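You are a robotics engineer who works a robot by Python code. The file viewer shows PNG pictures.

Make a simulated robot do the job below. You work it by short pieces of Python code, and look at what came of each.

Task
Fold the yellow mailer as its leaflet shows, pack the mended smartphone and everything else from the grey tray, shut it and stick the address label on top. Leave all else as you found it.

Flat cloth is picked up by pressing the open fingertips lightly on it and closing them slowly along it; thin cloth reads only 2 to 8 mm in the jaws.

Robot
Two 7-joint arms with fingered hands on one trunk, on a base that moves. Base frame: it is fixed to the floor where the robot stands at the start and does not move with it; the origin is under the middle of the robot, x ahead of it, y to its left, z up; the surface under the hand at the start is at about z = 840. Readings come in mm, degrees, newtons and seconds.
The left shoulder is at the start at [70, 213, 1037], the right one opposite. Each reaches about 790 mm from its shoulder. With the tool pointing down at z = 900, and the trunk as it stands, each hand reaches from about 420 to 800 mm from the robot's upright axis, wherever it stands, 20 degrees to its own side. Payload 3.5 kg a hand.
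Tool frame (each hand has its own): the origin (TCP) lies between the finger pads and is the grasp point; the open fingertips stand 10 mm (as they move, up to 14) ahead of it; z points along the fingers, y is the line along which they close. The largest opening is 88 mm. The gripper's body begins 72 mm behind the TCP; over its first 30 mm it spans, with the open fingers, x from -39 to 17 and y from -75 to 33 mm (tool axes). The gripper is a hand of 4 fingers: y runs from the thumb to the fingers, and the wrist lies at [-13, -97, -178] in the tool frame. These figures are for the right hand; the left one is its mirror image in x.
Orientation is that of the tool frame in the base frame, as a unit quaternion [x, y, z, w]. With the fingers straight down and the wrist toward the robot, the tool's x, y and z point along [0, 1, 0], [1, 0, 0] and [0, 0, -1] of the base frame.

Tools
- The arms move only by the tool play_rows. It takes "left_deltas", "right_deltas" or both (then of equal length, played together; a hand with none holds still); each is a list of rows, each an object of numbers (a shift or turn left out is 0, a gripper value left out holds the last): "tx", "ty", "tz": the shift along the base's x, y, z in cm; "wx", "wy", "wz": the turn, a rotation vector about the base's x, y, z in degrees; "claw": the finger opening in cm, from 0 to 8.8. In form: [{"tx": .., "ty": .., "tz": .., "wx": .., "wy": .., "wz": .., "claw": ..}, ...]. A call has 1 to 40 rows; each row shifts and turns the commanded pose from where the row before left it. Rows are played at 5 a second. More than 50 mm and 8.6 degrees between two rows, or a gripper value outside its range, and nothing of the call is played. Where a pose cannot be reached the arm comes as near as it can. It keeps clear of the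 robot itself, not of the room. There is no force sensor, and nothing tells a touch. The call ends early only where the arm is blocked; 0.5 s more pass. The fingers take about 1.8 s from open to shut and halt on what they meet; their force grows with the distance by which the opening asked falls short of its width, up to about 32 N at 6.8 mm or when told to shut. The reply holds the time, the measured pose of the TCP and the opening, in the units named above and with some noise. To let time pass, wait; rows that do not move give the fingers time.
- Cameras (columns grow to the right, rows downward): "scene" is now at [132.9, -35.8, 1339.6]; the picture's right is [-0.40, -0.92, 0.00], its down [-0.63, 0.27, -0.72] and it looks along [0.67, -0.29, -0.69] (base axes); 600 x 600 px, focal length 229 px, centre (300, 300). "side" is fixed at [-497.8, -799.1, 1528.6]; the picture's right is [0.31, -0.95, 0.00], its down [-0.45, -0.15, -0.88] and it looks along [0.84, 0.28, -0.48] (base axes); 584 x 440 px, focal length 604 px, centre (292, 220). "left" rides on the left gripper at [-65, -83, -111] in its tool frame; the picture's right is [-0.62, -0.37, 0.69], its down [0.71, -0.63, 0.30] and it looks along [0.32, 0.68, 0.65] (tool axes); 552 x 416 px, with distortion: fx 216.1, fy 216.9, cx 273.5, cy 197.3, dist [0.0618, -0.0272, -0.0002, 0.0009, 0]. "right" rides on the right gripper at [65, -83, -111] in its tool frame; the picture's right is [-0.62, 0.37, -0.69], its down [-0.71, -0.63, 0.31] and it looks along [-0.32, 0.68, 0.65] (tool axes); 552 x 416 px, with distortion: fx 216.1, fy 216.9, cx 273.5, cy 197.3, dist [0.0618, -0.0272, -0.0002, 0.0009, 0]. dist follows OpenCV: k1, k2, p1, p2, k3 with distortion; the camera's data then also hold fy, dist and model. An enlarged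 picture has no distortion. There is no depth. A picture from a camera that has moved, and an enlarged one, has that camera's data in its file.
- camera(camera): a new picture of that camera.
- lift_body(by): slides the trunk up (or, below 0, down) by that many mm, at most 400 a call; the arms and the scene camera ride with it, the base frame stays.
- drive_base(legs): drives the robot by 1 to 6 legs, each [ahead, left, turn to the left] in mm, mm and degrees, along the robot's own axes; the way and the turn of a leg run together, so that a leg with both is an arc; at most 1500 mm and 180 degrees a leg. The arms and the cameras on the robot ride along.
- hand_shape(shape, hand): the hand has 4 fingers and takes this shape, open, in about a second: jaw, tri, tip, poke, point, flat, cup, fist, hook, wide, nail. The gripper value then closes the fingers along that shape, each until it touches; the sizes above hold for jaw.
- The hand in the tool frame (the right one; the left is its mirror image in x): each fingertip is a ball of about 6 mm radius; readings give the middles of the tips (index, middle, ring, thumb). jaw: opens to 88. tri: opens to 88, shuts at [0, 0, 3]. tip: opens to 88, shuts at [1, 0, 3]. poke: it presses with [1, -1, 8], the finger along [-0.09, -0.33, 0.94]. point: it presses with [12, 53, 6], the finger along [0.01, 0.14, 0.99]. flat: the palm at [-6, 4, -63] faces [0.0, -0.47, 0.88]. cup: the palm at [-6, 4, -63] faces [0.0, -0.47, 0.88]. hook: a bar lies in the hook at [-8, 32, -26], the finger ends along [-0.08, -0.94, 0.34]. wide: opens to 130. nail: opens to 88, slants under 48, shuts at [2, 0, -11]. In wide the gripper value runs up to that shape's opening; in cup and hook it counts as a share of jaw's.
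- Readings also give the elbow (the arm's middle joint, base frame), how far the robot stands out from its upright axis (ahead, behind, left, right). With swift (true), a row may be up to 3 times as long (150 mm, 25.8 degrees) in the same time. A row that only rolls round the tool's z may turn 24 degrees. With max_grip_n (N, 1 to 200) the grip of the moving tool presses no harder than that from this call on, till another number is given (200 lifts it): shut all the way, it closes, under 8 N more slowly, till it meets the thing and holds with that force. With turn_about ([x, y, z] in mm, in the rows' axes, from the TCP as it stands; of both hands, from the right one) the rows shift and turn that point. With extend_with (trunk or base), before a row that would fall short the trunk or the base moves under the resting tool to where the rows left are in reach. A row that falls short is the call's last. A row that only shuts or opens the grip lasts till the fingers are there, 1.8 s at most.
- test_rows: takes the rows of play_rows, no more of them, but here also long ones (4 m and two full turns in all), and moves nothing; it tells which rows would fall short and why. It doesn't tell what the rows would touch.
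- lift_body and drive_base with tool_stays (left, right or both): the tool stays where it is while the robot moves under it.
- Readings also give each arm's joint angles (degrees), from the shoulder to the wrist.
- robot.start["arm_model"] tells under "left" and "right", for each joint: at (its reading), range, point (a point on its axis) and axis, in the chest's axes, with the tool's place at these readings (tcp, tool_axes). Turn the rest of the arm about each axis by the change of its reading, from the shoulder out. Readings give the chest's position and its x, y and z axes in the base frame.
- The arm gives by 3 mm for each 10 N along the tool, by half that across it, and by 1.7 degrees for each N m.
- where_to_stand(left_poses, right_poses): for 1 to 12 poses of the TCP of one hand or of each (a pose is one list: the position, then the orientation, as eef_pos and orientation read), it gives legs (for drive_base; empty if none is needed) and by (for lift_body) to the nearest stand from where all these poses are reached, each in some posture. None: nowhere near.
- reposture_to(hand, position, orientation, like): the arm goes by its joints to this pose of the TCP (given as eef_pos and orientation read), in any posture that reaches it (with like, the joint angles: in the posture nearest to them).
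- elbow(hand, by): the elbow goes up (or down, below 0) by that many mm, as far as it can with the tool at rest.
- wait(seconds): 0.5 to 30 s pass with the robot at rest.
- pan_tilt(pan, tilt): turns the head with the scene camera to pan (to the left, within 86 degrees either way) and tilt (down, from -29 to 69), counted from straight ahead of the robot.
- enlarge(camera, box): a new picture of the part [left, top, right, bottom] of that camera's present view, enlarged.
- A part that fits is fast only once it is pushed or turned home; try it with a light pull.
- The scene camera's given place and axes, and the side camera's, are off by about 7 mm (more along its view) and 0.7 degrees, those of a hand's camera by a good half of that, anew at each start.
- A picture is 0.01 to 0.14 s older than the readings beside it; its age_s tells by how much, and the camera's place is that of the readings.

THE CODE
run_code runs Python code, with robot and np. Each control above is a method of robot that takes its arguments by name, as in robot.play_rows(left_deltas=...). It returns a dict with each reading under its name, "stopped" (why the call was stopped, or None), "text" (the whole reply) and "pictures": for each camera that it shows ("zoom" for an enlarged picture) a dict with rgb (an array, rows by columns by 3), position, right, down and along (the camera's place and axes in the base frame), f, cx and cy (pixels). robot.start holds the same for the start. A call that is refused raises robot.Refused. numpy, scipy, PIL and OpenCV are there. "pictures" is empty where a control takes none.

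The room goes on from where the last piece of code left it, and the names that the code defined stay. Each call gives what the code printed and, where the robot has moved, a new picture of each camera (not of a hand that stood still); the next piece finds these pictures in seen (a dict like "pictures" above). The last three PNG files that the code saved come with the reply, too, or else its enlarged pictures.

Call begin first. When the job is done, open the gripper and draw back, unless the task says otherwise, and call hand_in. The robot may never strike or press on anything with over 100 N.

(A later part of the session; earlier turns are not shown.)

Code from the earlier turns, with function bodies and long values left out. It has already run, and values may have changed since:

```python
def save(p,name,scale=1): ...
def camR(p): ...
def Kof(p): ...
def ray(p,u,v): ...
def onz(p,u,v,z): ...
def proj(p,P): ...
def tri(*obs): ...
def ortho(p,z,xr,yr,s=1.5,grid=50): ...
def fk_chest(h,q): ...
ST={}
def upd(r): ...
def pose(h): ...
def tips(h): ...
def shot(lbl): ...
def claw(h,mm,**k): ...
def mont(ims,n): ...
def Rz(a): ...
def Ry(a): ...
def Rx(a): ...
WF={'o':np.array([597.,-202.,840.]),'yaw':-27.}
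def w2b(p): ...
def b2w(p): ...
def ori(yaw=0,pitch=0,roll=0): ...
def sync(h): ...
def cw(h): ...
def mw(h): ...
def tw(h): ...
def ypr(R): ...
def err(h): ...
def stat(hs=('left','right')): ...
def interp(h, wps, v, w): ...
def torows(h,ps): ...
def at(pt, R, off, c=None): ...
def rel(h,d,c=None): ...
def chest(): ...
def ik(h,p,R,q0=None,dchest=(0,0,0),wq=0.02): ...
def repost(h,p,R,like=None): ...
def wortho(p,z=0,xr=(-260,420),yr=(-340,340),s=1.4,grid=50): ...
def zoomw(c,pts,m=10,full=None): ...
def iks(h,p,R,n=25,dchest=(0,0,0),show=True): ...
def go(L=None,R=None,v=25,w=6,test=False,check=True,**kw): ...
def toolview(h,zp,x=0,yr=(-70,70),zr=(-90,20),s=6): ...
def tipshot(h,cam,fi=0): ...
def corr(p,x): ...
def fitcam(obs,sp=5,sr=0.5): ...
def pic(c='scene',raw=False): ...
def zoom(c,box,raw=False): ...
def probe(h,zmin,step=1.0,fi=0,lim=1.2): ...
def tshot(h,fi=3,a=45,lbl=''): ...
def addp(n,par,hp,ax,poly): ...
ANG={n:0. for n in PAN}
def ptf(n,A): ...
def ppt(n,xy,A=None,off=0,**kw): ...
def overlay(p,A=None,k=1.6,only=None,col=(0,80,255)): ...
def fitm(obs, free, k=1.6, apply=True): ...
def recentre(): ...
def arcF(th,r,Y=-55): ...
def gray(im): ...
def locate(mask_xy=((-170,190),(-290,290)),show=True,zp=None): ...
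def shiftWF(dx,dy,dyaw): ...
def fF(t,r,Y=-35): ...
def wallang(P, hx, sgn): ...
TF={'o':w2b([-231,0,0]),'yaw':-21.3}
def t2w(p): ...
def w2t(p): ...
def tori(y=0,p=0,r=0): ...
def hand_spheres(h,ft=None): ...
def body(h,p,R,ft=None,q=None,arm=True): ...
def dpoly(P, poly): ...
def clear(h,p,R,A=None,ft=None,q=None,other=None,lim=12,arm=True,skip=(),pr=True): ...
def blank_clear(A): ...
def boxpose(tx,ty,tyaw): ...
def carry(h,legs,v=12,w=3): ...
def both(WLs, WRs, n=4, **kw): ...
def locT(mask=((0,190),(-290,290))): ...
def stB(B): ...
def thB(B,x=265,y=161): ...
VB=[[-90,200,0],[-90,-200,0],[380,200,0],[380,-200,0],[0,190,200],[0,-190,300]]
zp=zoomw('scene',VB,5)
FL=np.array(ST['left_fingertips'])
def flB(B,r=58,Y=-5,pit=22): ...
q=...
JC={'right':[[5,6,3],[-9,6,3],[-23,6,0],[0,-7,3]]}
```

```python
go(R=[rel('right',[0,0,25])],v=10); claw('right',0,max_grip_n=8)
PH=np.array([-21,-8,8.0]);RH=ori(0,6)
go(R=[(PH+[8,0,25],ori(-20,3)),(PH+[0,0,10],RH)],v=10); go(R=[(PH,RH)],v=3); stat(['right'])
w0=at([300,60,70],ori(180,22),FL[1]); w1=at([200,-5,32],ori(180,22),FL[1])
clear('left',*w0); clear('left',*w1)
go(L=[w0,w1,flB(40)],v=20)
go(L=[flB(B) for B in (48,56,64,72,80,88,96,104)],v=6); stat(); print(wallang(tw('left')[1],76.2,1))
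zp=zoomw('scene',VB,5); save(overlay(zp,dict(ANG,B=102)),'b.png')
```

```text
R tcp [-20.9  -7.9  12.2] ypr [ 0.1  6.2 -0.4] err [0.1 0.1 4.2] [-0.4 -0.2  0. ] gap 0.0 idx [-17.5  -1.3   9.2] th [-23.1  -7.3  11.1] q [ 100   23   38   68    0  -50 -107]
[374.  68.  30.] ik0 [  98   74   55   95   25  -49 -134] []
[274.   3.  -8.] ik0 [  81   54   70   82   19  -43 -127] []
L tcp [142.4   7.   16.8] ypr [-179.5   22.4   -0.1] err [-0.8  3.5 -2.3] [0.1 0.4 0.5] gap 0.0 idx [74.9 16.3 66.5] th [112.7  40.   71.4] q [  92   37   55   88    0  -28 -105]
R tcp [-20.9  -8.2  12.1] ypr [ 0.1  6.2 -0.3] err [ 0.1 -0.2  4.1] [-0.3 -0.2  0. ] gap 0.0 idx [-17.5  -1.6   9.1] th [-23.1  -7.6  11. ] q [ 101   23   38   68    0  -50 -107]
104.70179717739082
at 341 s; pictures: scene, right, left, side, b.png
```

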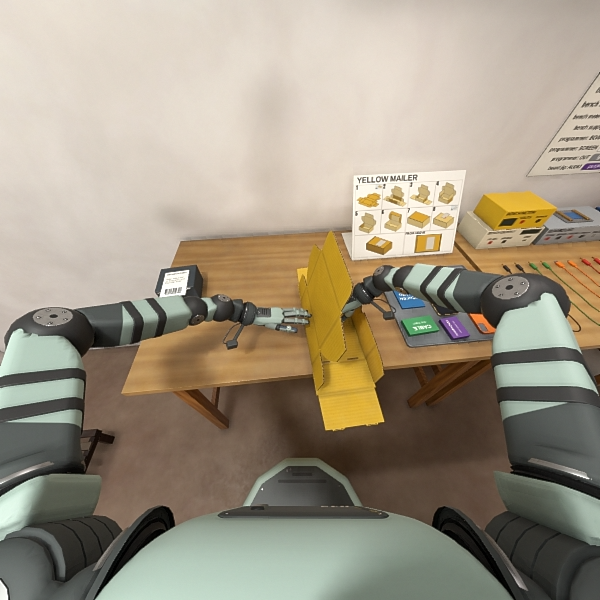

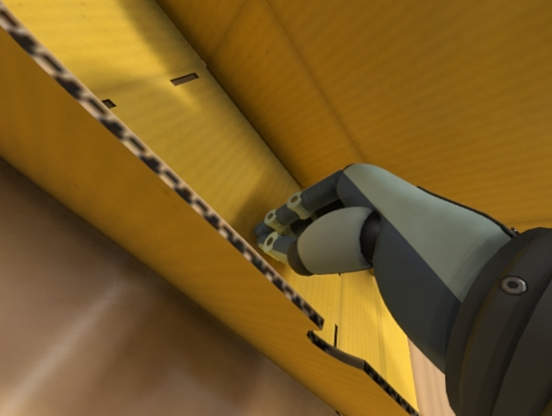

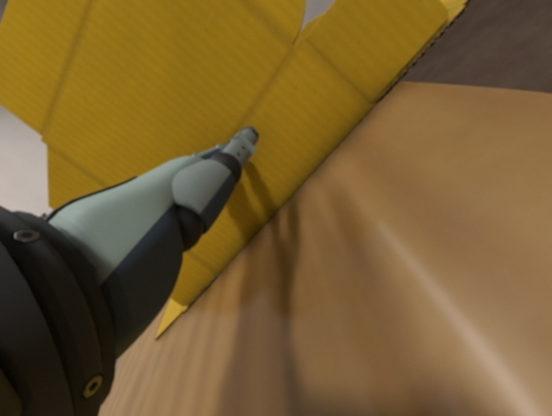

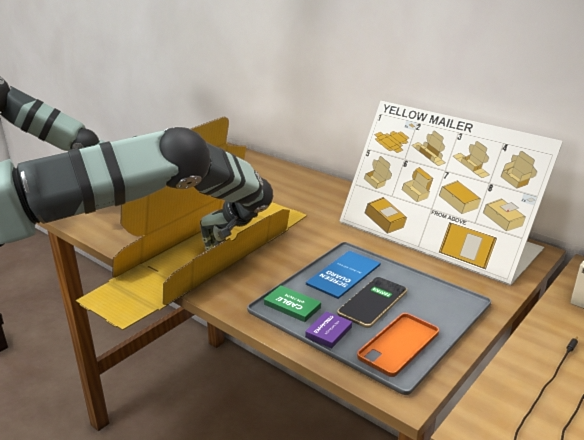

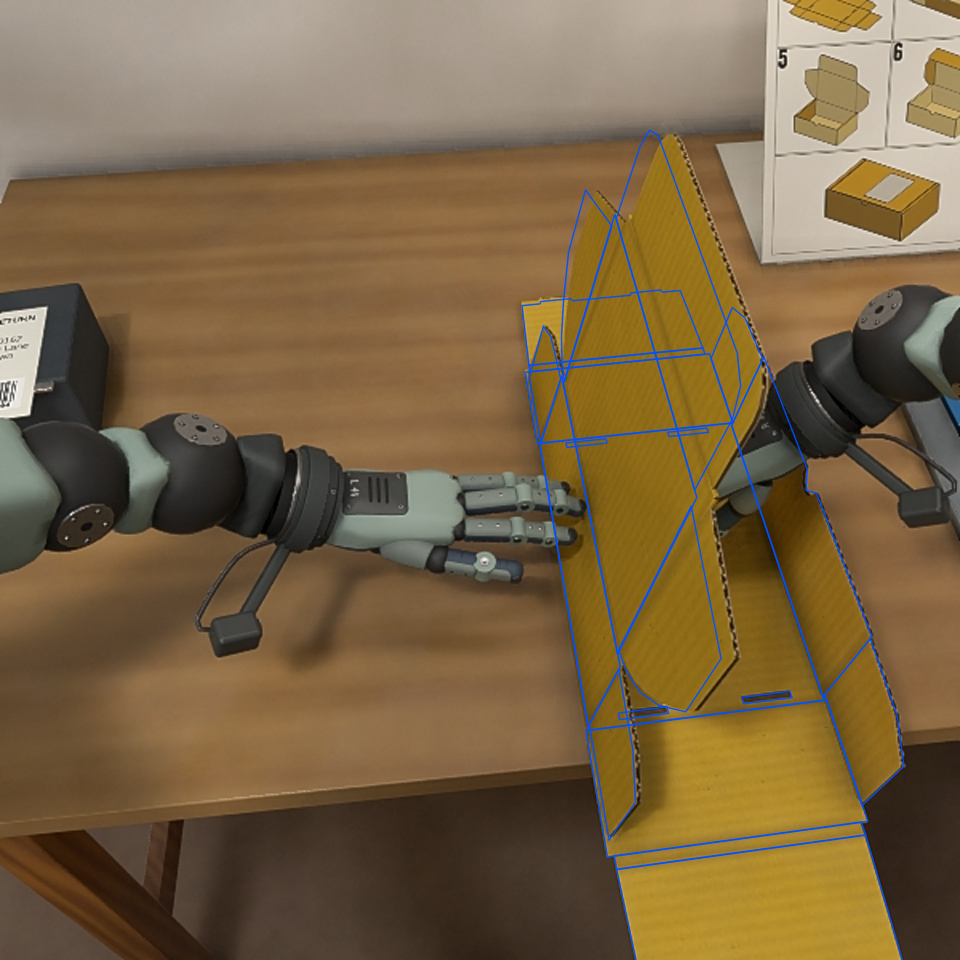

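```python
go(L=[flB(B) for B in (110,116,122.5)],v=5); stat(); print(wallang(tw('left')[1],76.2,1))
z1=zoomw('scene',VB,5); save(overlay(z1,dict(ANG,B=122)),'a.png')
go(L=[flB(B) for B in (114,106,98,90,80)],v=6); go(L=[rel('left',[60,0,0])],v=15)
upd(robot.wait(seconds=1))
zp=zoomw('scene',VB,5); ANG['B']=89; save(overlay(zp),'b.png')
```

```text
L tcp [124.8   6.4  14.8] ypr [-179.8   22.8    0.2] err [-0.3  2.9  0.8] [-0.2  0.8  0.3] gap 0.0 idx [57.7 16.1 64.9] th [95.6 39.7 69.5] q [  90   35   57   86    0  -27 -105]
R tcp [-20.9  -8.1  12.1] ypr [-0.   6.1 -0.4] err [ 0.1 -0.1  4.1] [-0.4 -0.1 -0.1] gap 0.0 idx [-17.5  -1.5   9.1] th [-23.1  -7.5  11. ] q [ 101   23   38   68    0  -50 -107]
120.79951817787106
at 348 s; pictures: scene, left, side, a.png, b.png
```

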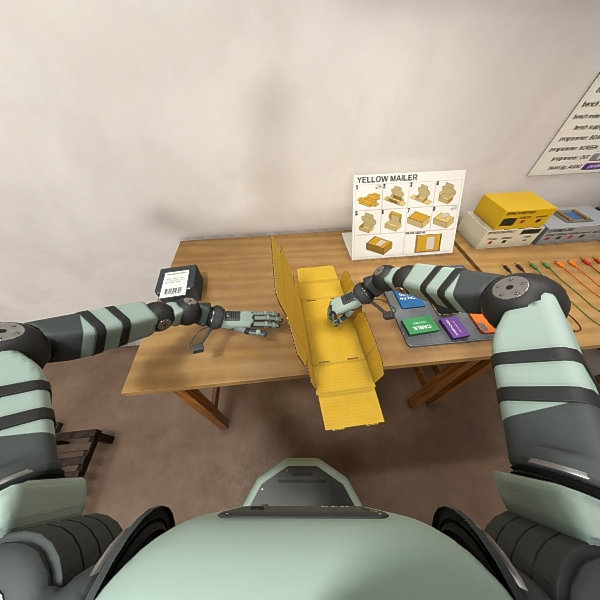

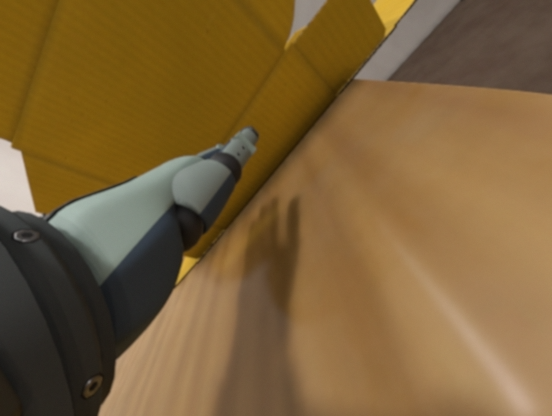

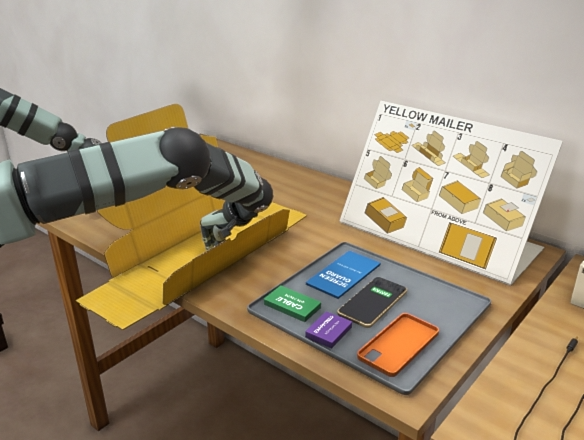

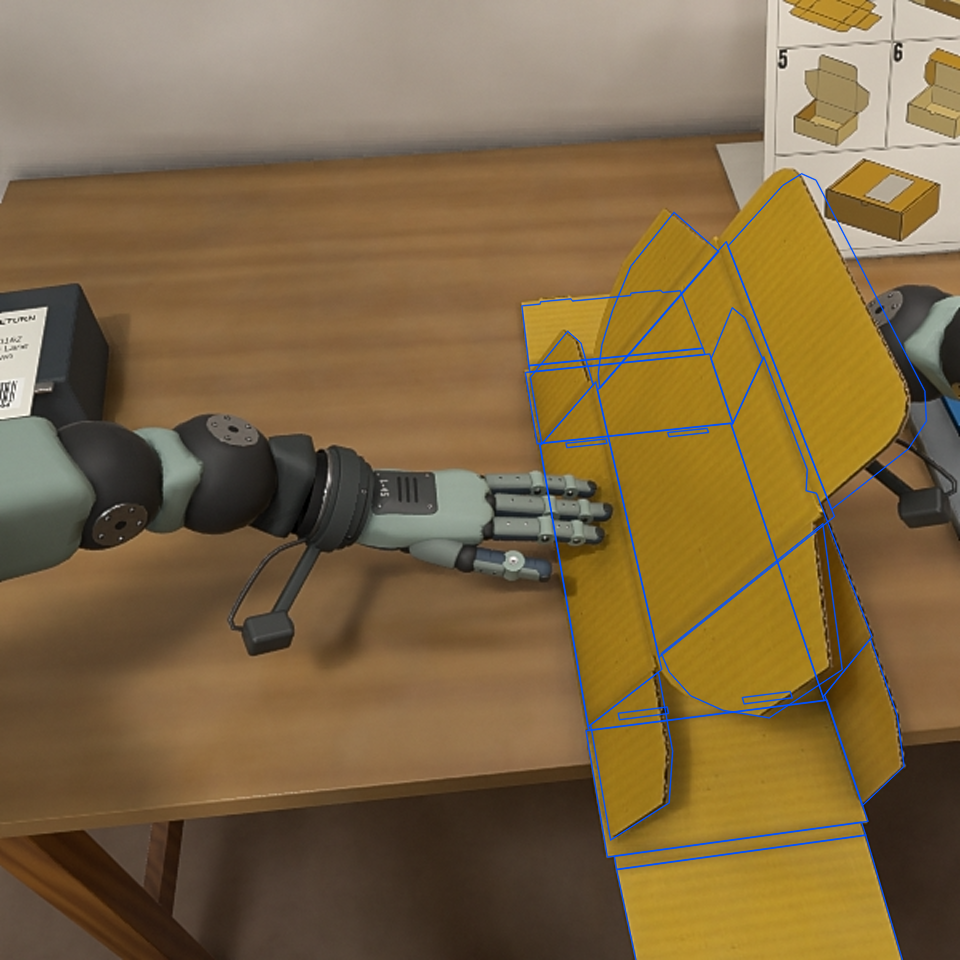

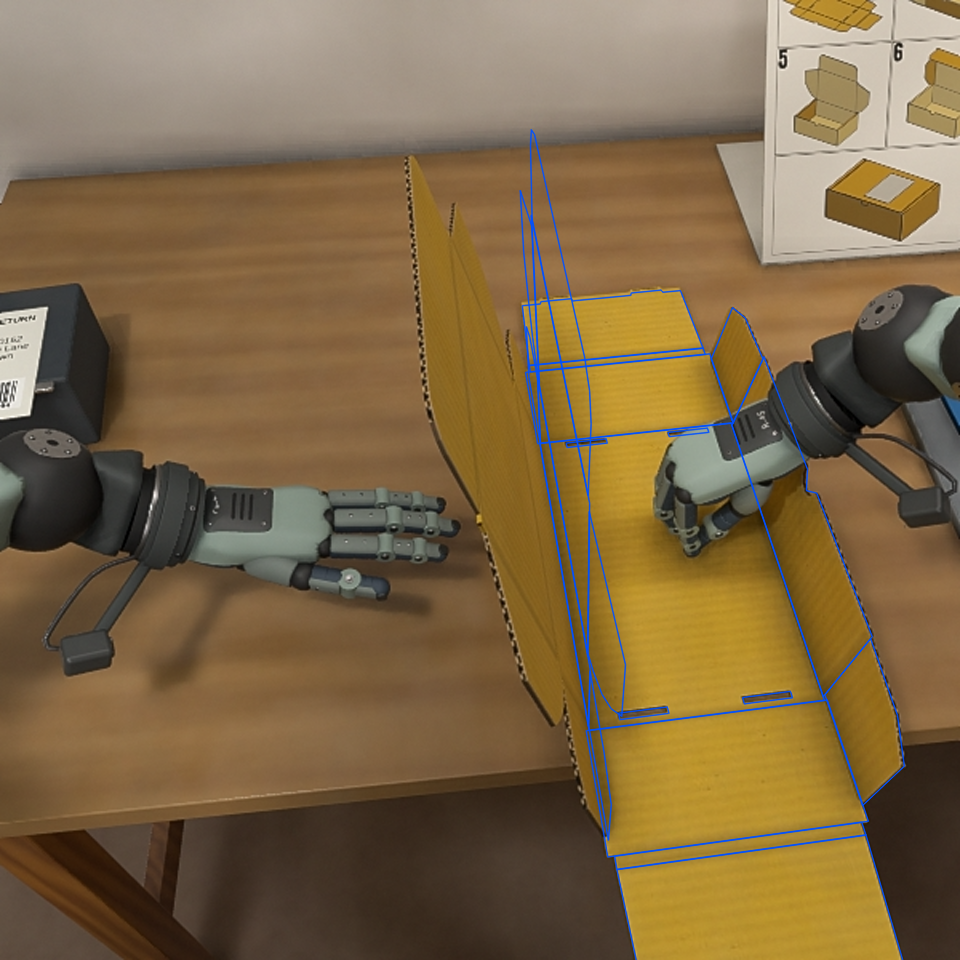

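```python
fitm([(zp,'Bel',(136,187.5),(585,806)),(zp,'Ber',(136,-187.5),(508,330)),(zp,'lid',(303,108),(480,520)),(zp,'Wr',(272,-175.6),(453,204)),(zp,'Wl',(272,175.6),(524,685)),(zp,'Wl',(219,175.6),(553,726)),(zp,'T',(374,-83.5),(407,160))],['B','lid','Wl','T'])
fitm([(z1,'Bel',(136,187.5),(665,803)),(z1,'Ber',(136,-187.5),(566,332)),(z1,'lid',(303,108),(818,512)),(z1,'Wr',(272,-175.6),(668,209))],['B','lid'],apply=False)
upd(robot.wait(seconds=30))
z2=zoomw('scene',VB,5); save(overlay(z2),'b.png')
```

```text
{'B': 75.6, 'lid': 0.2, 'Wl': 3.6, 'T': -0.1} res [ 0.2  1.7  0.2 -0.2 -0.   2.3  0.8 -0.5 -0.1 -1.7 -0.2  1.  -0.1 -0.2]
{'B': 120.7, 'lid': -2.0} res [ 1.  -0.5 -0.2 -1.1  1.4  0.1 -2.1 -0.6]
at 378 s; pictures: scene, side, b.png
```

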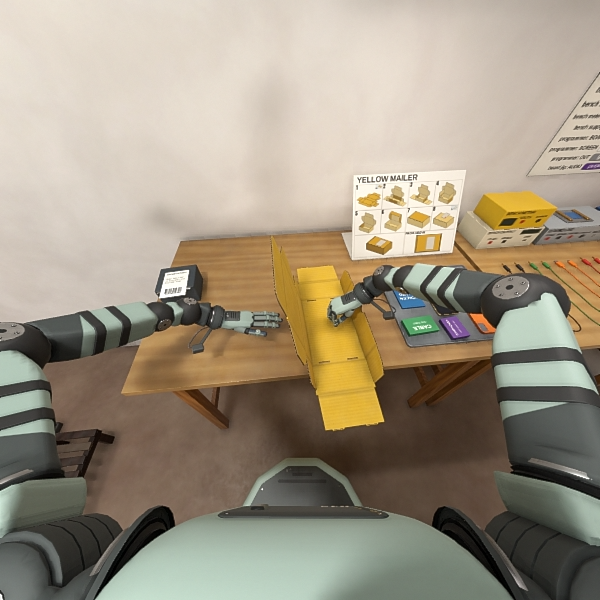

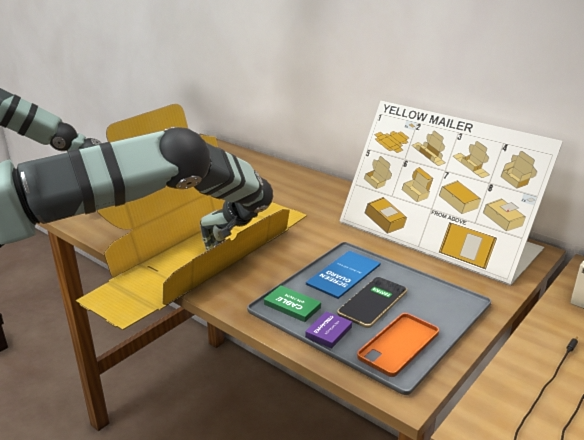

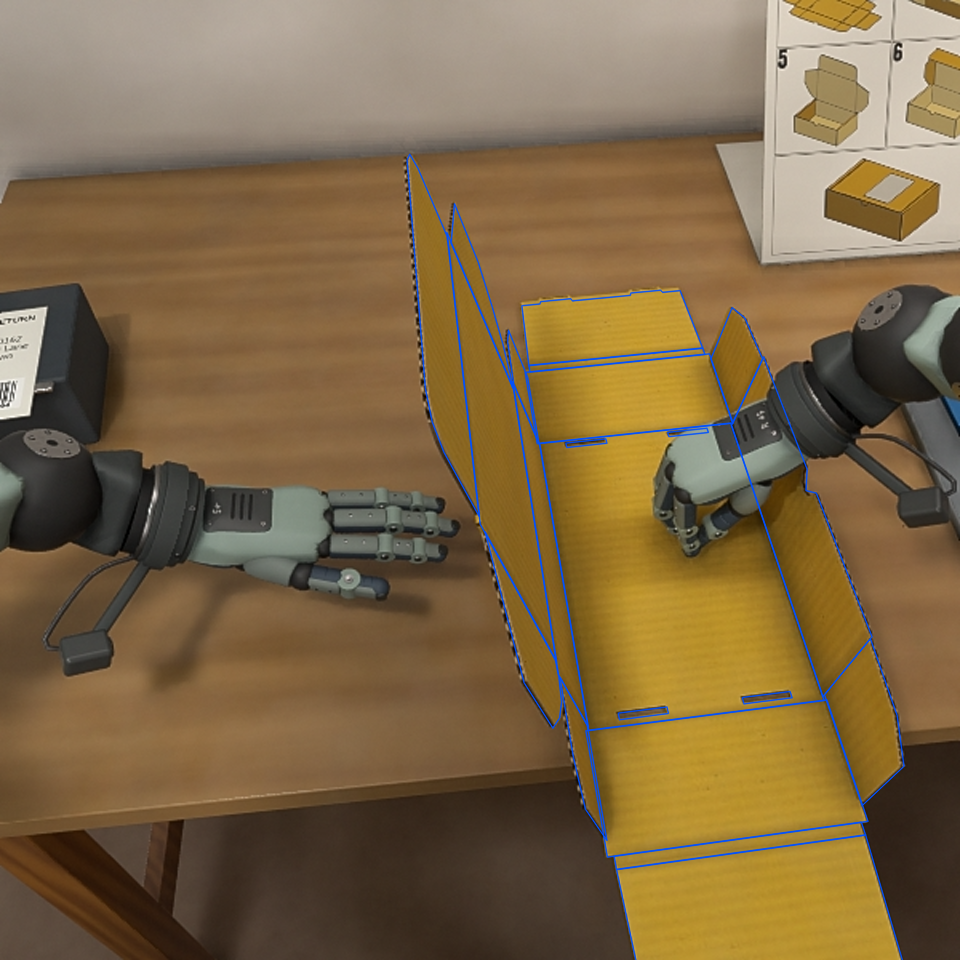

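```python
go(R=[rel('right',[0,0,20]),rel('right',[-10,0,110]),([-200,-10,110],ori(0,10))],v=18)
upd(robot.hand_shape(shape='flat',hand='right')); FR=np.array(ST['right_fingertips']); print(FR)
stopF=at([-86,-5,13],ori(0,10),FR[1]); clear('right',*stopF,dict(B=135),lim=15)
go(R=[at([-115,-5,60],ori(0,10),FR[1]),at([-100,-5,13],ori(0,10),FR[1])],v=15); go(R=[stopF],v=4); print(tw('right'))
go(L=[flB(65)],v=15); go(L=[flB(B) for B in (75,85,95,105,115,122,128)],v=6); stat(); print(wallang(tw('left')[1],76.2,1),tw('right')[1])
z1=zoomw('scene',VB,5); save(overlay(z1,dict(ANG,B=127)),'a.png')
```

```text
[[ 10.1  79.5 -18.2]
 [ -9.1  84.6 -11.4]
 [-26.4  76.1 -13.8]
 [ 38.9  44.1 -37.3]]
[-167.    4.  -13.] ik0 [  90   33   36   46   -9  -72 -113] [(0, 'F', 'midtip'), (5, 'F', 'idxtip'), (7, 'table', 'midtip'), (8, 'bot', 'midtip'), (13, 'tray', 'thenar')]
[[ -91.7   13.6   20.2]
 [ -83.1   -5.7   15.6]
 [ -89.9  -23.7   20. ]
 [-128.4   36.9   30.8]]
L tcp [118.8   5.9   9.8] ypr [-179.6   22.4    0.1] err [-1.3  2.4 -1.6] [-0.1  0.4  0.4] gap 0.0 idx [51.4 15.3 59.6] th [89.2 39.  64.4] q [  91   34   54   86   -3  -26 -103]
R tcp [-168.3    5.1  -15.4] ypr [-0.3 10.2 -0.3] err [-0.9  1.  -2.5] [-0.3 -0.2 -0.4] gap 0.0 idx [-92.3  14.9  19.6] th [-127.5   39.5   30.9] q [  90   33   36   47  -11  -71 -112]
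126.94263997433096 [-84.4  -4.2  15.7]
at 392 s; pictures: scene, right, left, side, a.png
```

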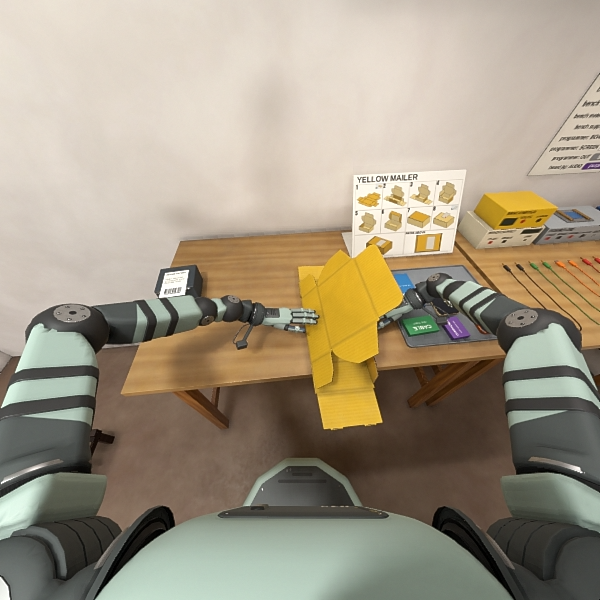

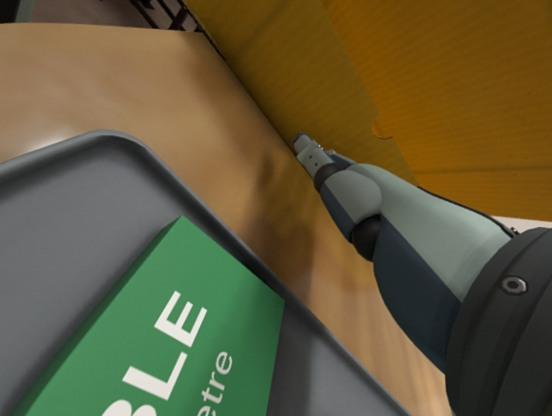

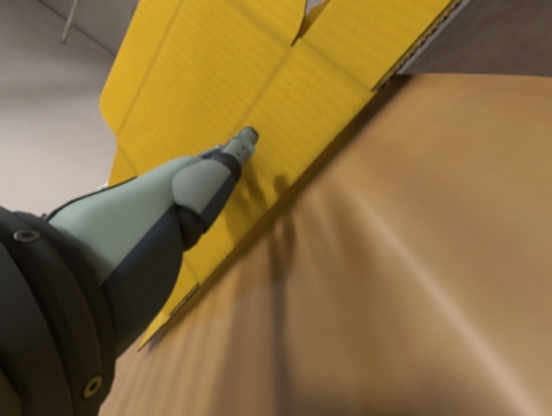

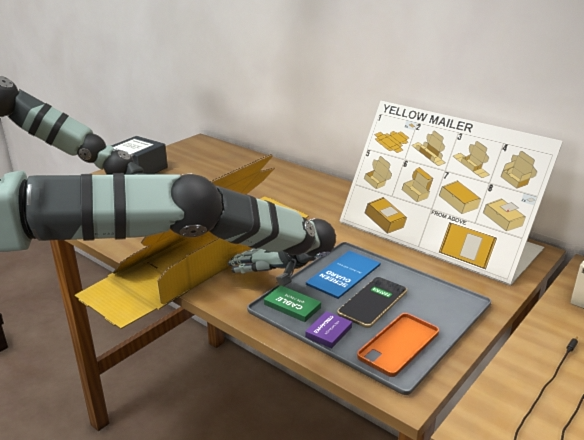

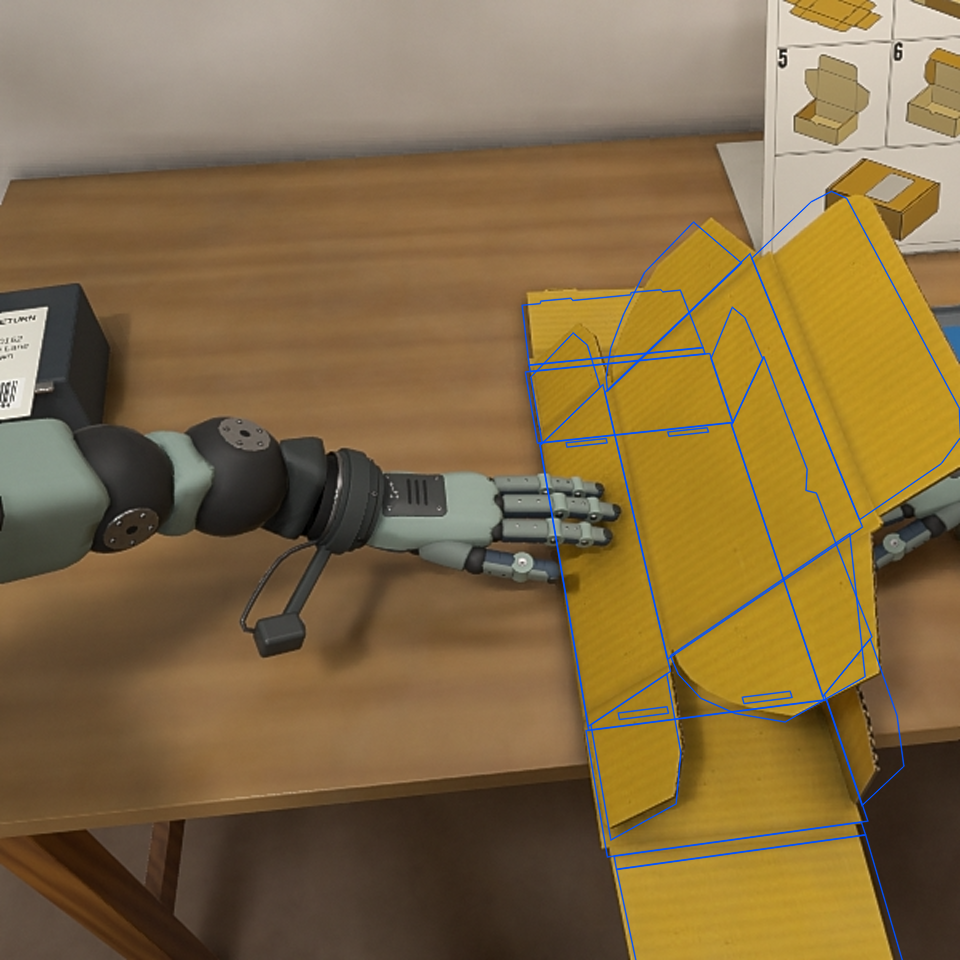

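```python
go(L=[flB(129,50),flB(133,48)],v=3); stat(); print(wallang(tw('left')[1],76.2,1),tw('right')[1])
z1=zoomw('scene',VB,5); save(overlay(z1,dict(ANG,B=132)),'a.png'); save(pic('left'),'c.png')
go(L=[flB(B,48) for B in (125,115,105,95,85,75)],v=4); go(L=[rel('left',[50,0,5])],R=[rel('right',[-40,0,20])],v=15)
upd(robot.wait(seconds=1))
zp=zoomw('scene',VB,5); ANG['B']=85; save(overlay(zp),'b.png')
```

```text
L tcp [120.9   5.3   1.3] ypr [-179.4   22.8   -0. ] err [-1.8  1.8  0. ] [0.  0.8 0.6] gap 0.0 idx [53.8 14.5 51.5] th [91.5 38.3 56.1] q [  90   34   54   85   -4  -27 -104]
R tcp [-167.8    5.2  -15.3] ypr [-0.2 10.2 -0.3] err [-0.4  1.1 -2.4] [-0.3 -0.2 -0.3] gap 0.0 idx [-91.8  15.1  19.7] th [-127.1   39.7   31. ] q [  90   33   36   47  -11  -71 -112]
127.20119010071545 [-81.5  -3.4  17.7]
at 400 s; pictures: scene, right, left, side, a.png, c.png, b.png
```

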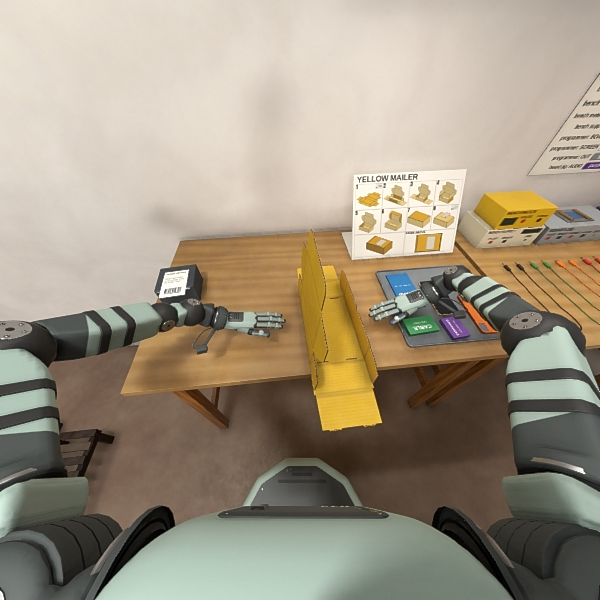

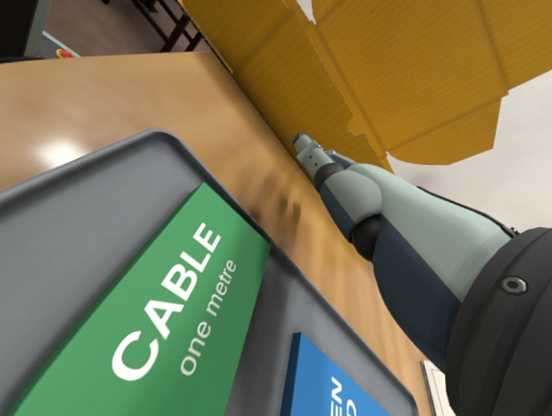

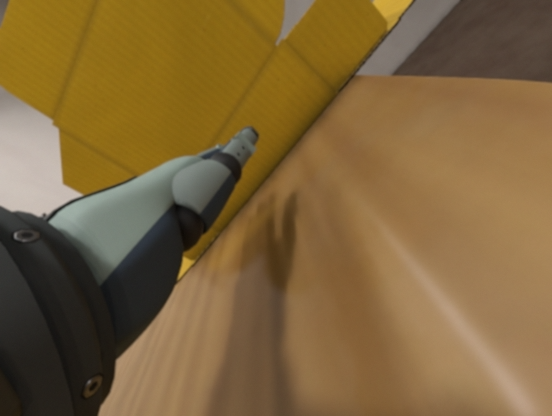

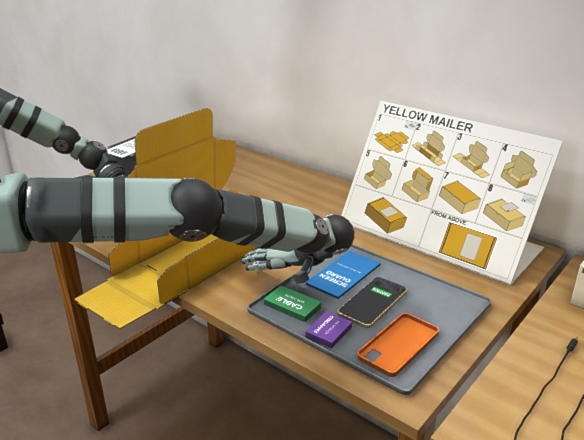

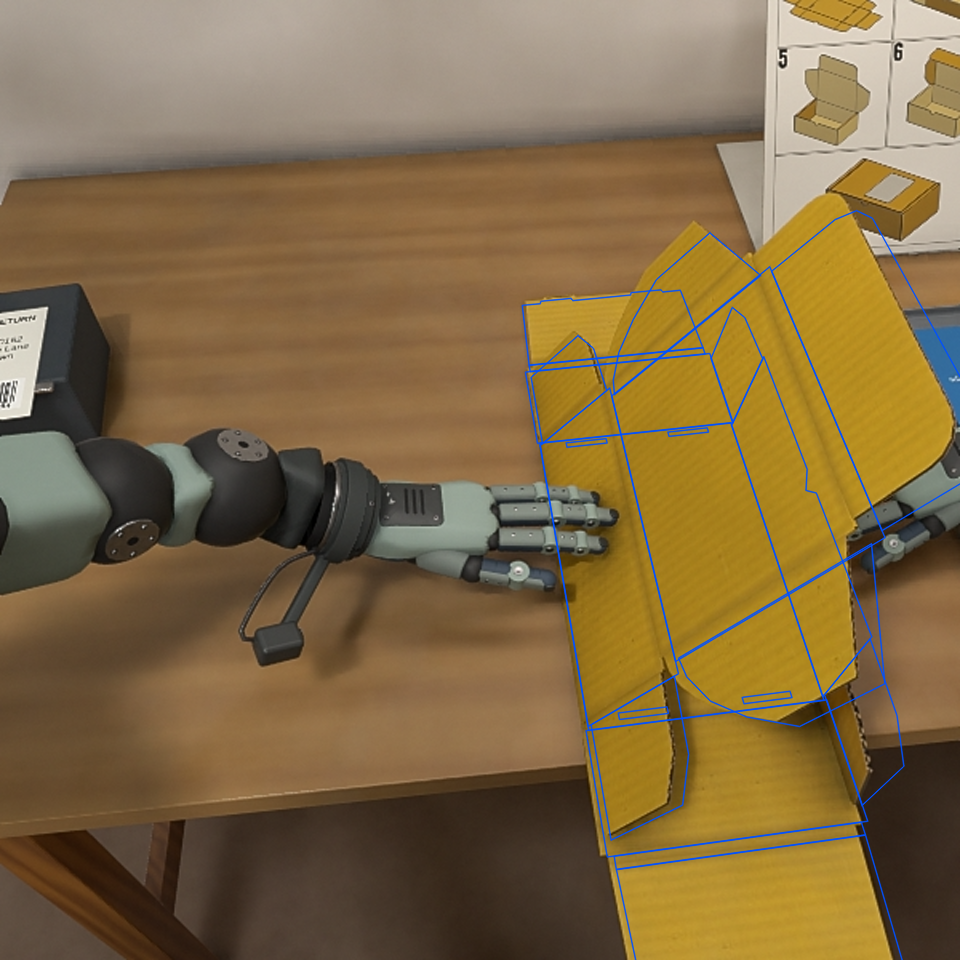

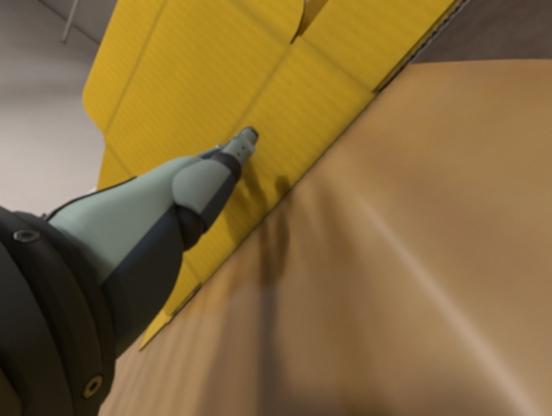

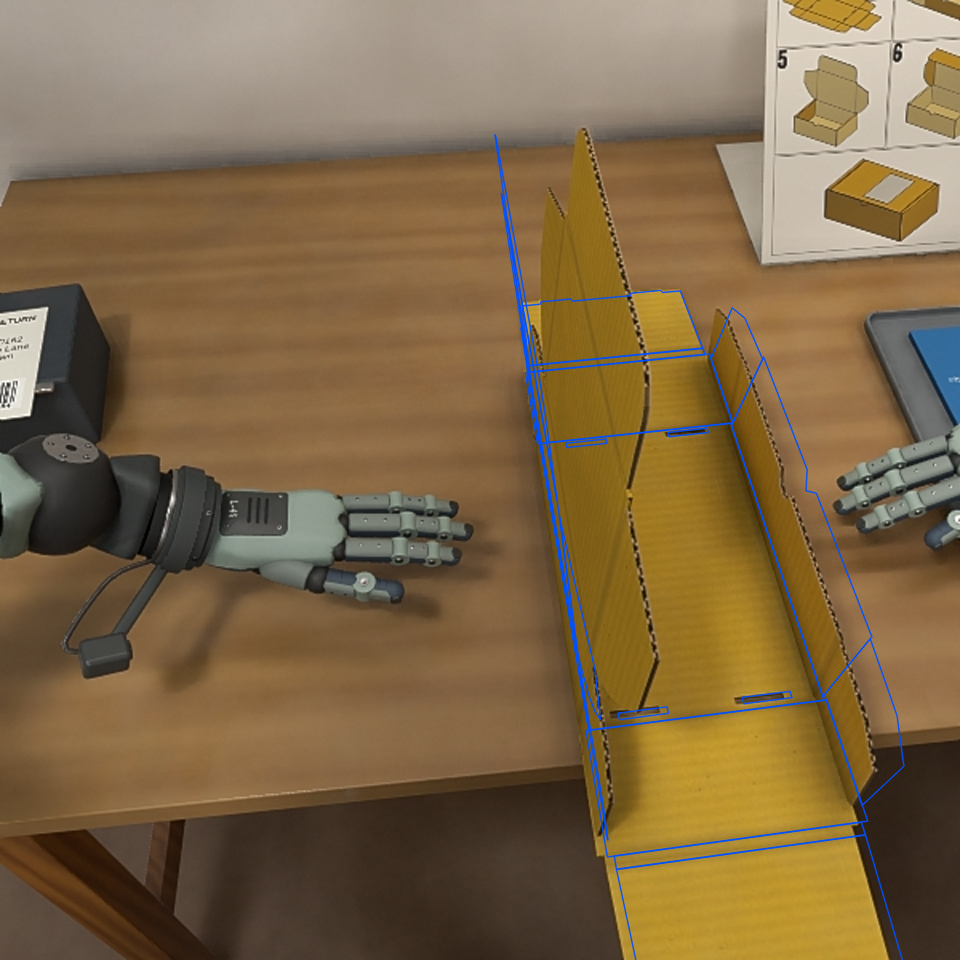

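```python
fitm([(zp,'Ir',(-71,-277),(682,292)),(zp,'Sl',(78,196),(596,856)),(zp,'Sl',(-78,196),(858,823)),(zp,'bot',(-56,112.5,1.5),(784,696)),(zp,'bot',(-56,-112.5,1.5),(705,432)),(zp,'bot',(-24.5,-112.5,1.5),(666,435)),
      (zp,'Bel',(136,187.5),(611,806)),(zp,'Ber',(136,-187.5),(533,326)),(zp,'lid',(303,108),(630,495)),(zp,'Wr',(272,-175.6),(550,188)),(zp,'Wl',(272,175.6),(657,660)),(zp,'Wl',(219,175.6),(642,708)),(zp,'Fel',(-136,187.5),(875,771)),(zp,'Fer',(-136,-187.5),(717,310))],['dx','dy','dyaw','B','lid','Wl','F'])
recentre(); save(overlay(zp),'b.png'); print(w2t([0,0,0]),WF['yaw']-TF['yaw'])
```

```text
{'dx': 3.1, 'dy': -0.2, 'dyaw': -0.9, 'B': 95.2, 'lid': -0.6, 'Wl': 4.9, 'F': 90.7} res [-0.6 -0.7  0.1 -0.3 -0.   0.4 -0.3 -0.1  0.4 -0.8  0.1 -0.3  0.1 -2.5  0.3 -0.7 -0.3  1.8 -0.2 -0.2  1.  -0.1 -0.7  2.7 -0.4 -0.1  0.5 -0.8]
WF [ 509.1 -258.4  840. ] 69.37
[141.7 -97.4   0. ] 90.67424504880586
at 400 s; pictures: b.png
```

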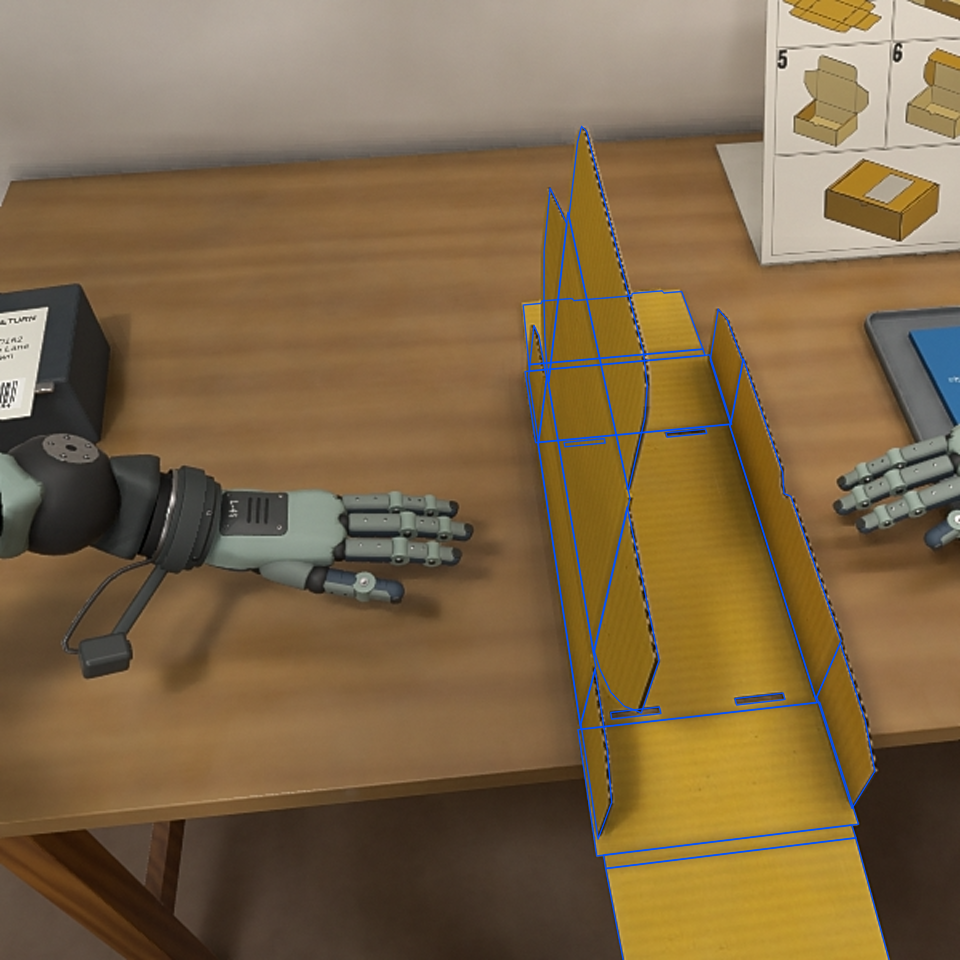

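```python
go(L=[rel('left',[60,20,60]),(t2w([60,330,200]),tori(-70,15))],R=[rel('right',[-20,0,90])],v=20)
upd(robot.hand_shape(shape='jaw',hand='right')); upd(robot.hand_shape(shape='poke',hand='left')); claw('right',50,max_grip_n=200)
go(R=[([-100,-30,135],ori(0,0)),([-76,-30,130],ori(0,0))]); go(R=[([-76,-30,47],ori(0,0))],v=15)
claw('right',0,max_grip_n=32); stat(['right']); print(ST['right_fingertips'])
for l in [(130,-50,80),(110,0,60),(90,30,40),(70,40,20),(42,40,0)]:
    c,y=boxpose(*l); print(blank_clear(dict(ANG,dx=c[0],dy=c[1],dyaw=y)))
carry('right',[(136,-70,85),(130,-50,80),(110,0,60)],v=10,w=2.5)
def VBOX(): return [[-90,290,0],[-90,-290,0],[90,290,0],[90,-290,0],[80,110,310],[80,-110,310]]
zp=zoomw('scene',VBOX(),5); save(overlay(zp),'a.png')
```

```text
R tcp [-75.7 -28.   44.3] ypr [ 0.1  0.1 -0.1] err [ 0.3  2.  -2.7] [-0.1 -0.1  0.1] gap 0.0 idx [-73.6 -22.6  41.2] th [-83.  -28.   42.5] q [106  20  26  61 -10 -57 -98]
[[5.4, 2.1, 3.1], [-9.3, 3.2, 1.5], [-23.8, 1.8, 0.9], [0.0, -7.3, 1.8]]
({'disp': 321, 'tray': 149, 'leaf': 94}, -155)
({'disp': 299, 'tray': 115, 'leaf': 133}, -165)
({'disp': 271, 'tray': 86, 'leaf': 164}, -142)
({'disp': 233, 'tray': 68, 'leaf': 220}, -91)
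({'disp': 184, 'tray': 72, 'leaf': 334}, -36)
WF [ 515.  -156.1  840. ] 38.7
at 417 s; pictures: scene, right, left, side, a.png
```

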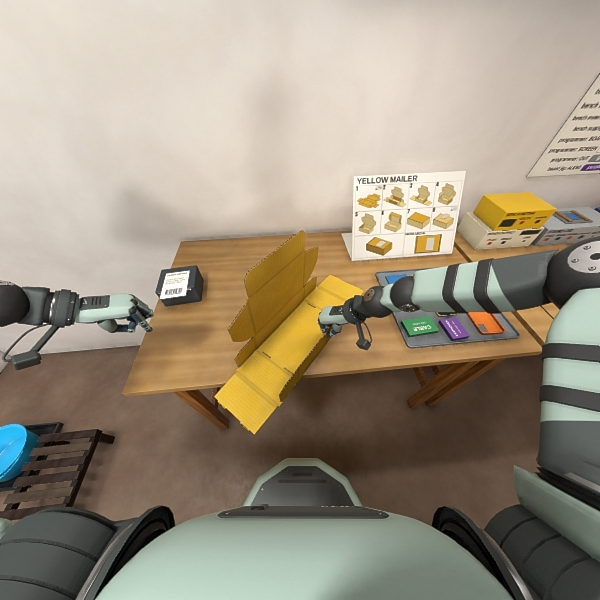

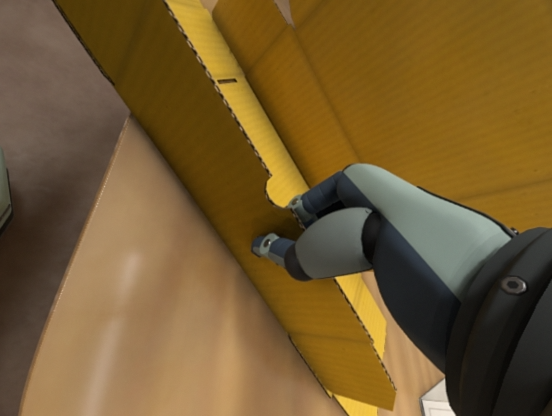

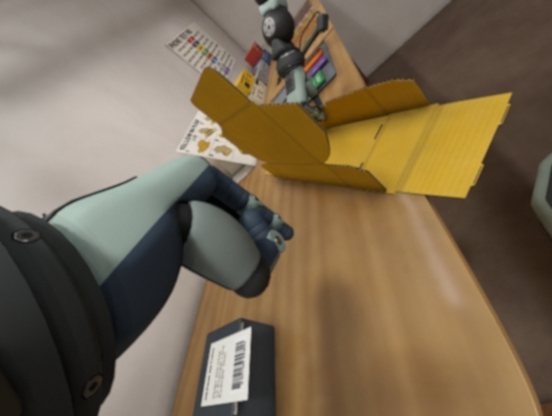

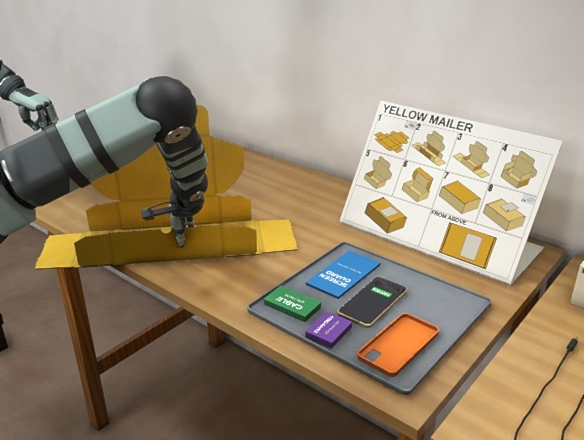

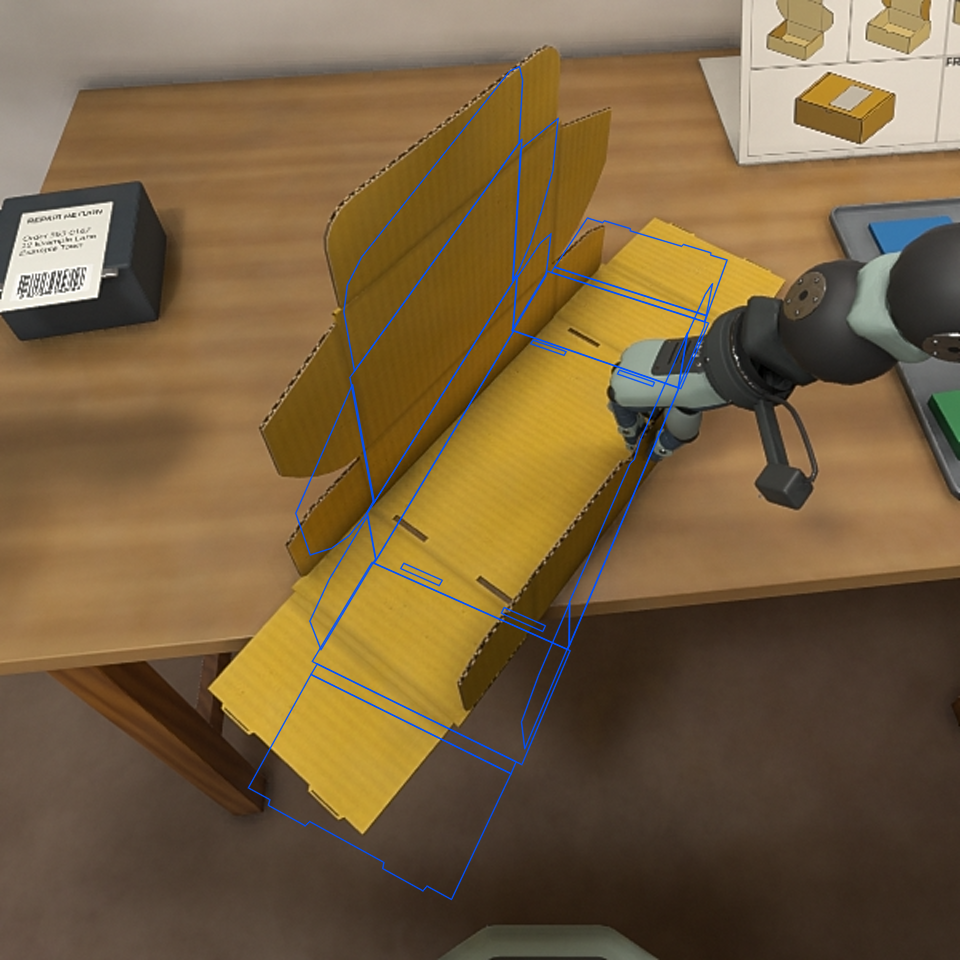

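```python
carry('right',[(90,30,42),(75,45,25),(60,45,10)],v=10,w=2.5)
zp=zoomw('scene',VBOX(),25); save(overlay(zp),'a.png')
```

```text
WF [484.8 -96.  840. ] -11.3
at 421 s; pictures: scene, right, side, a.png
```

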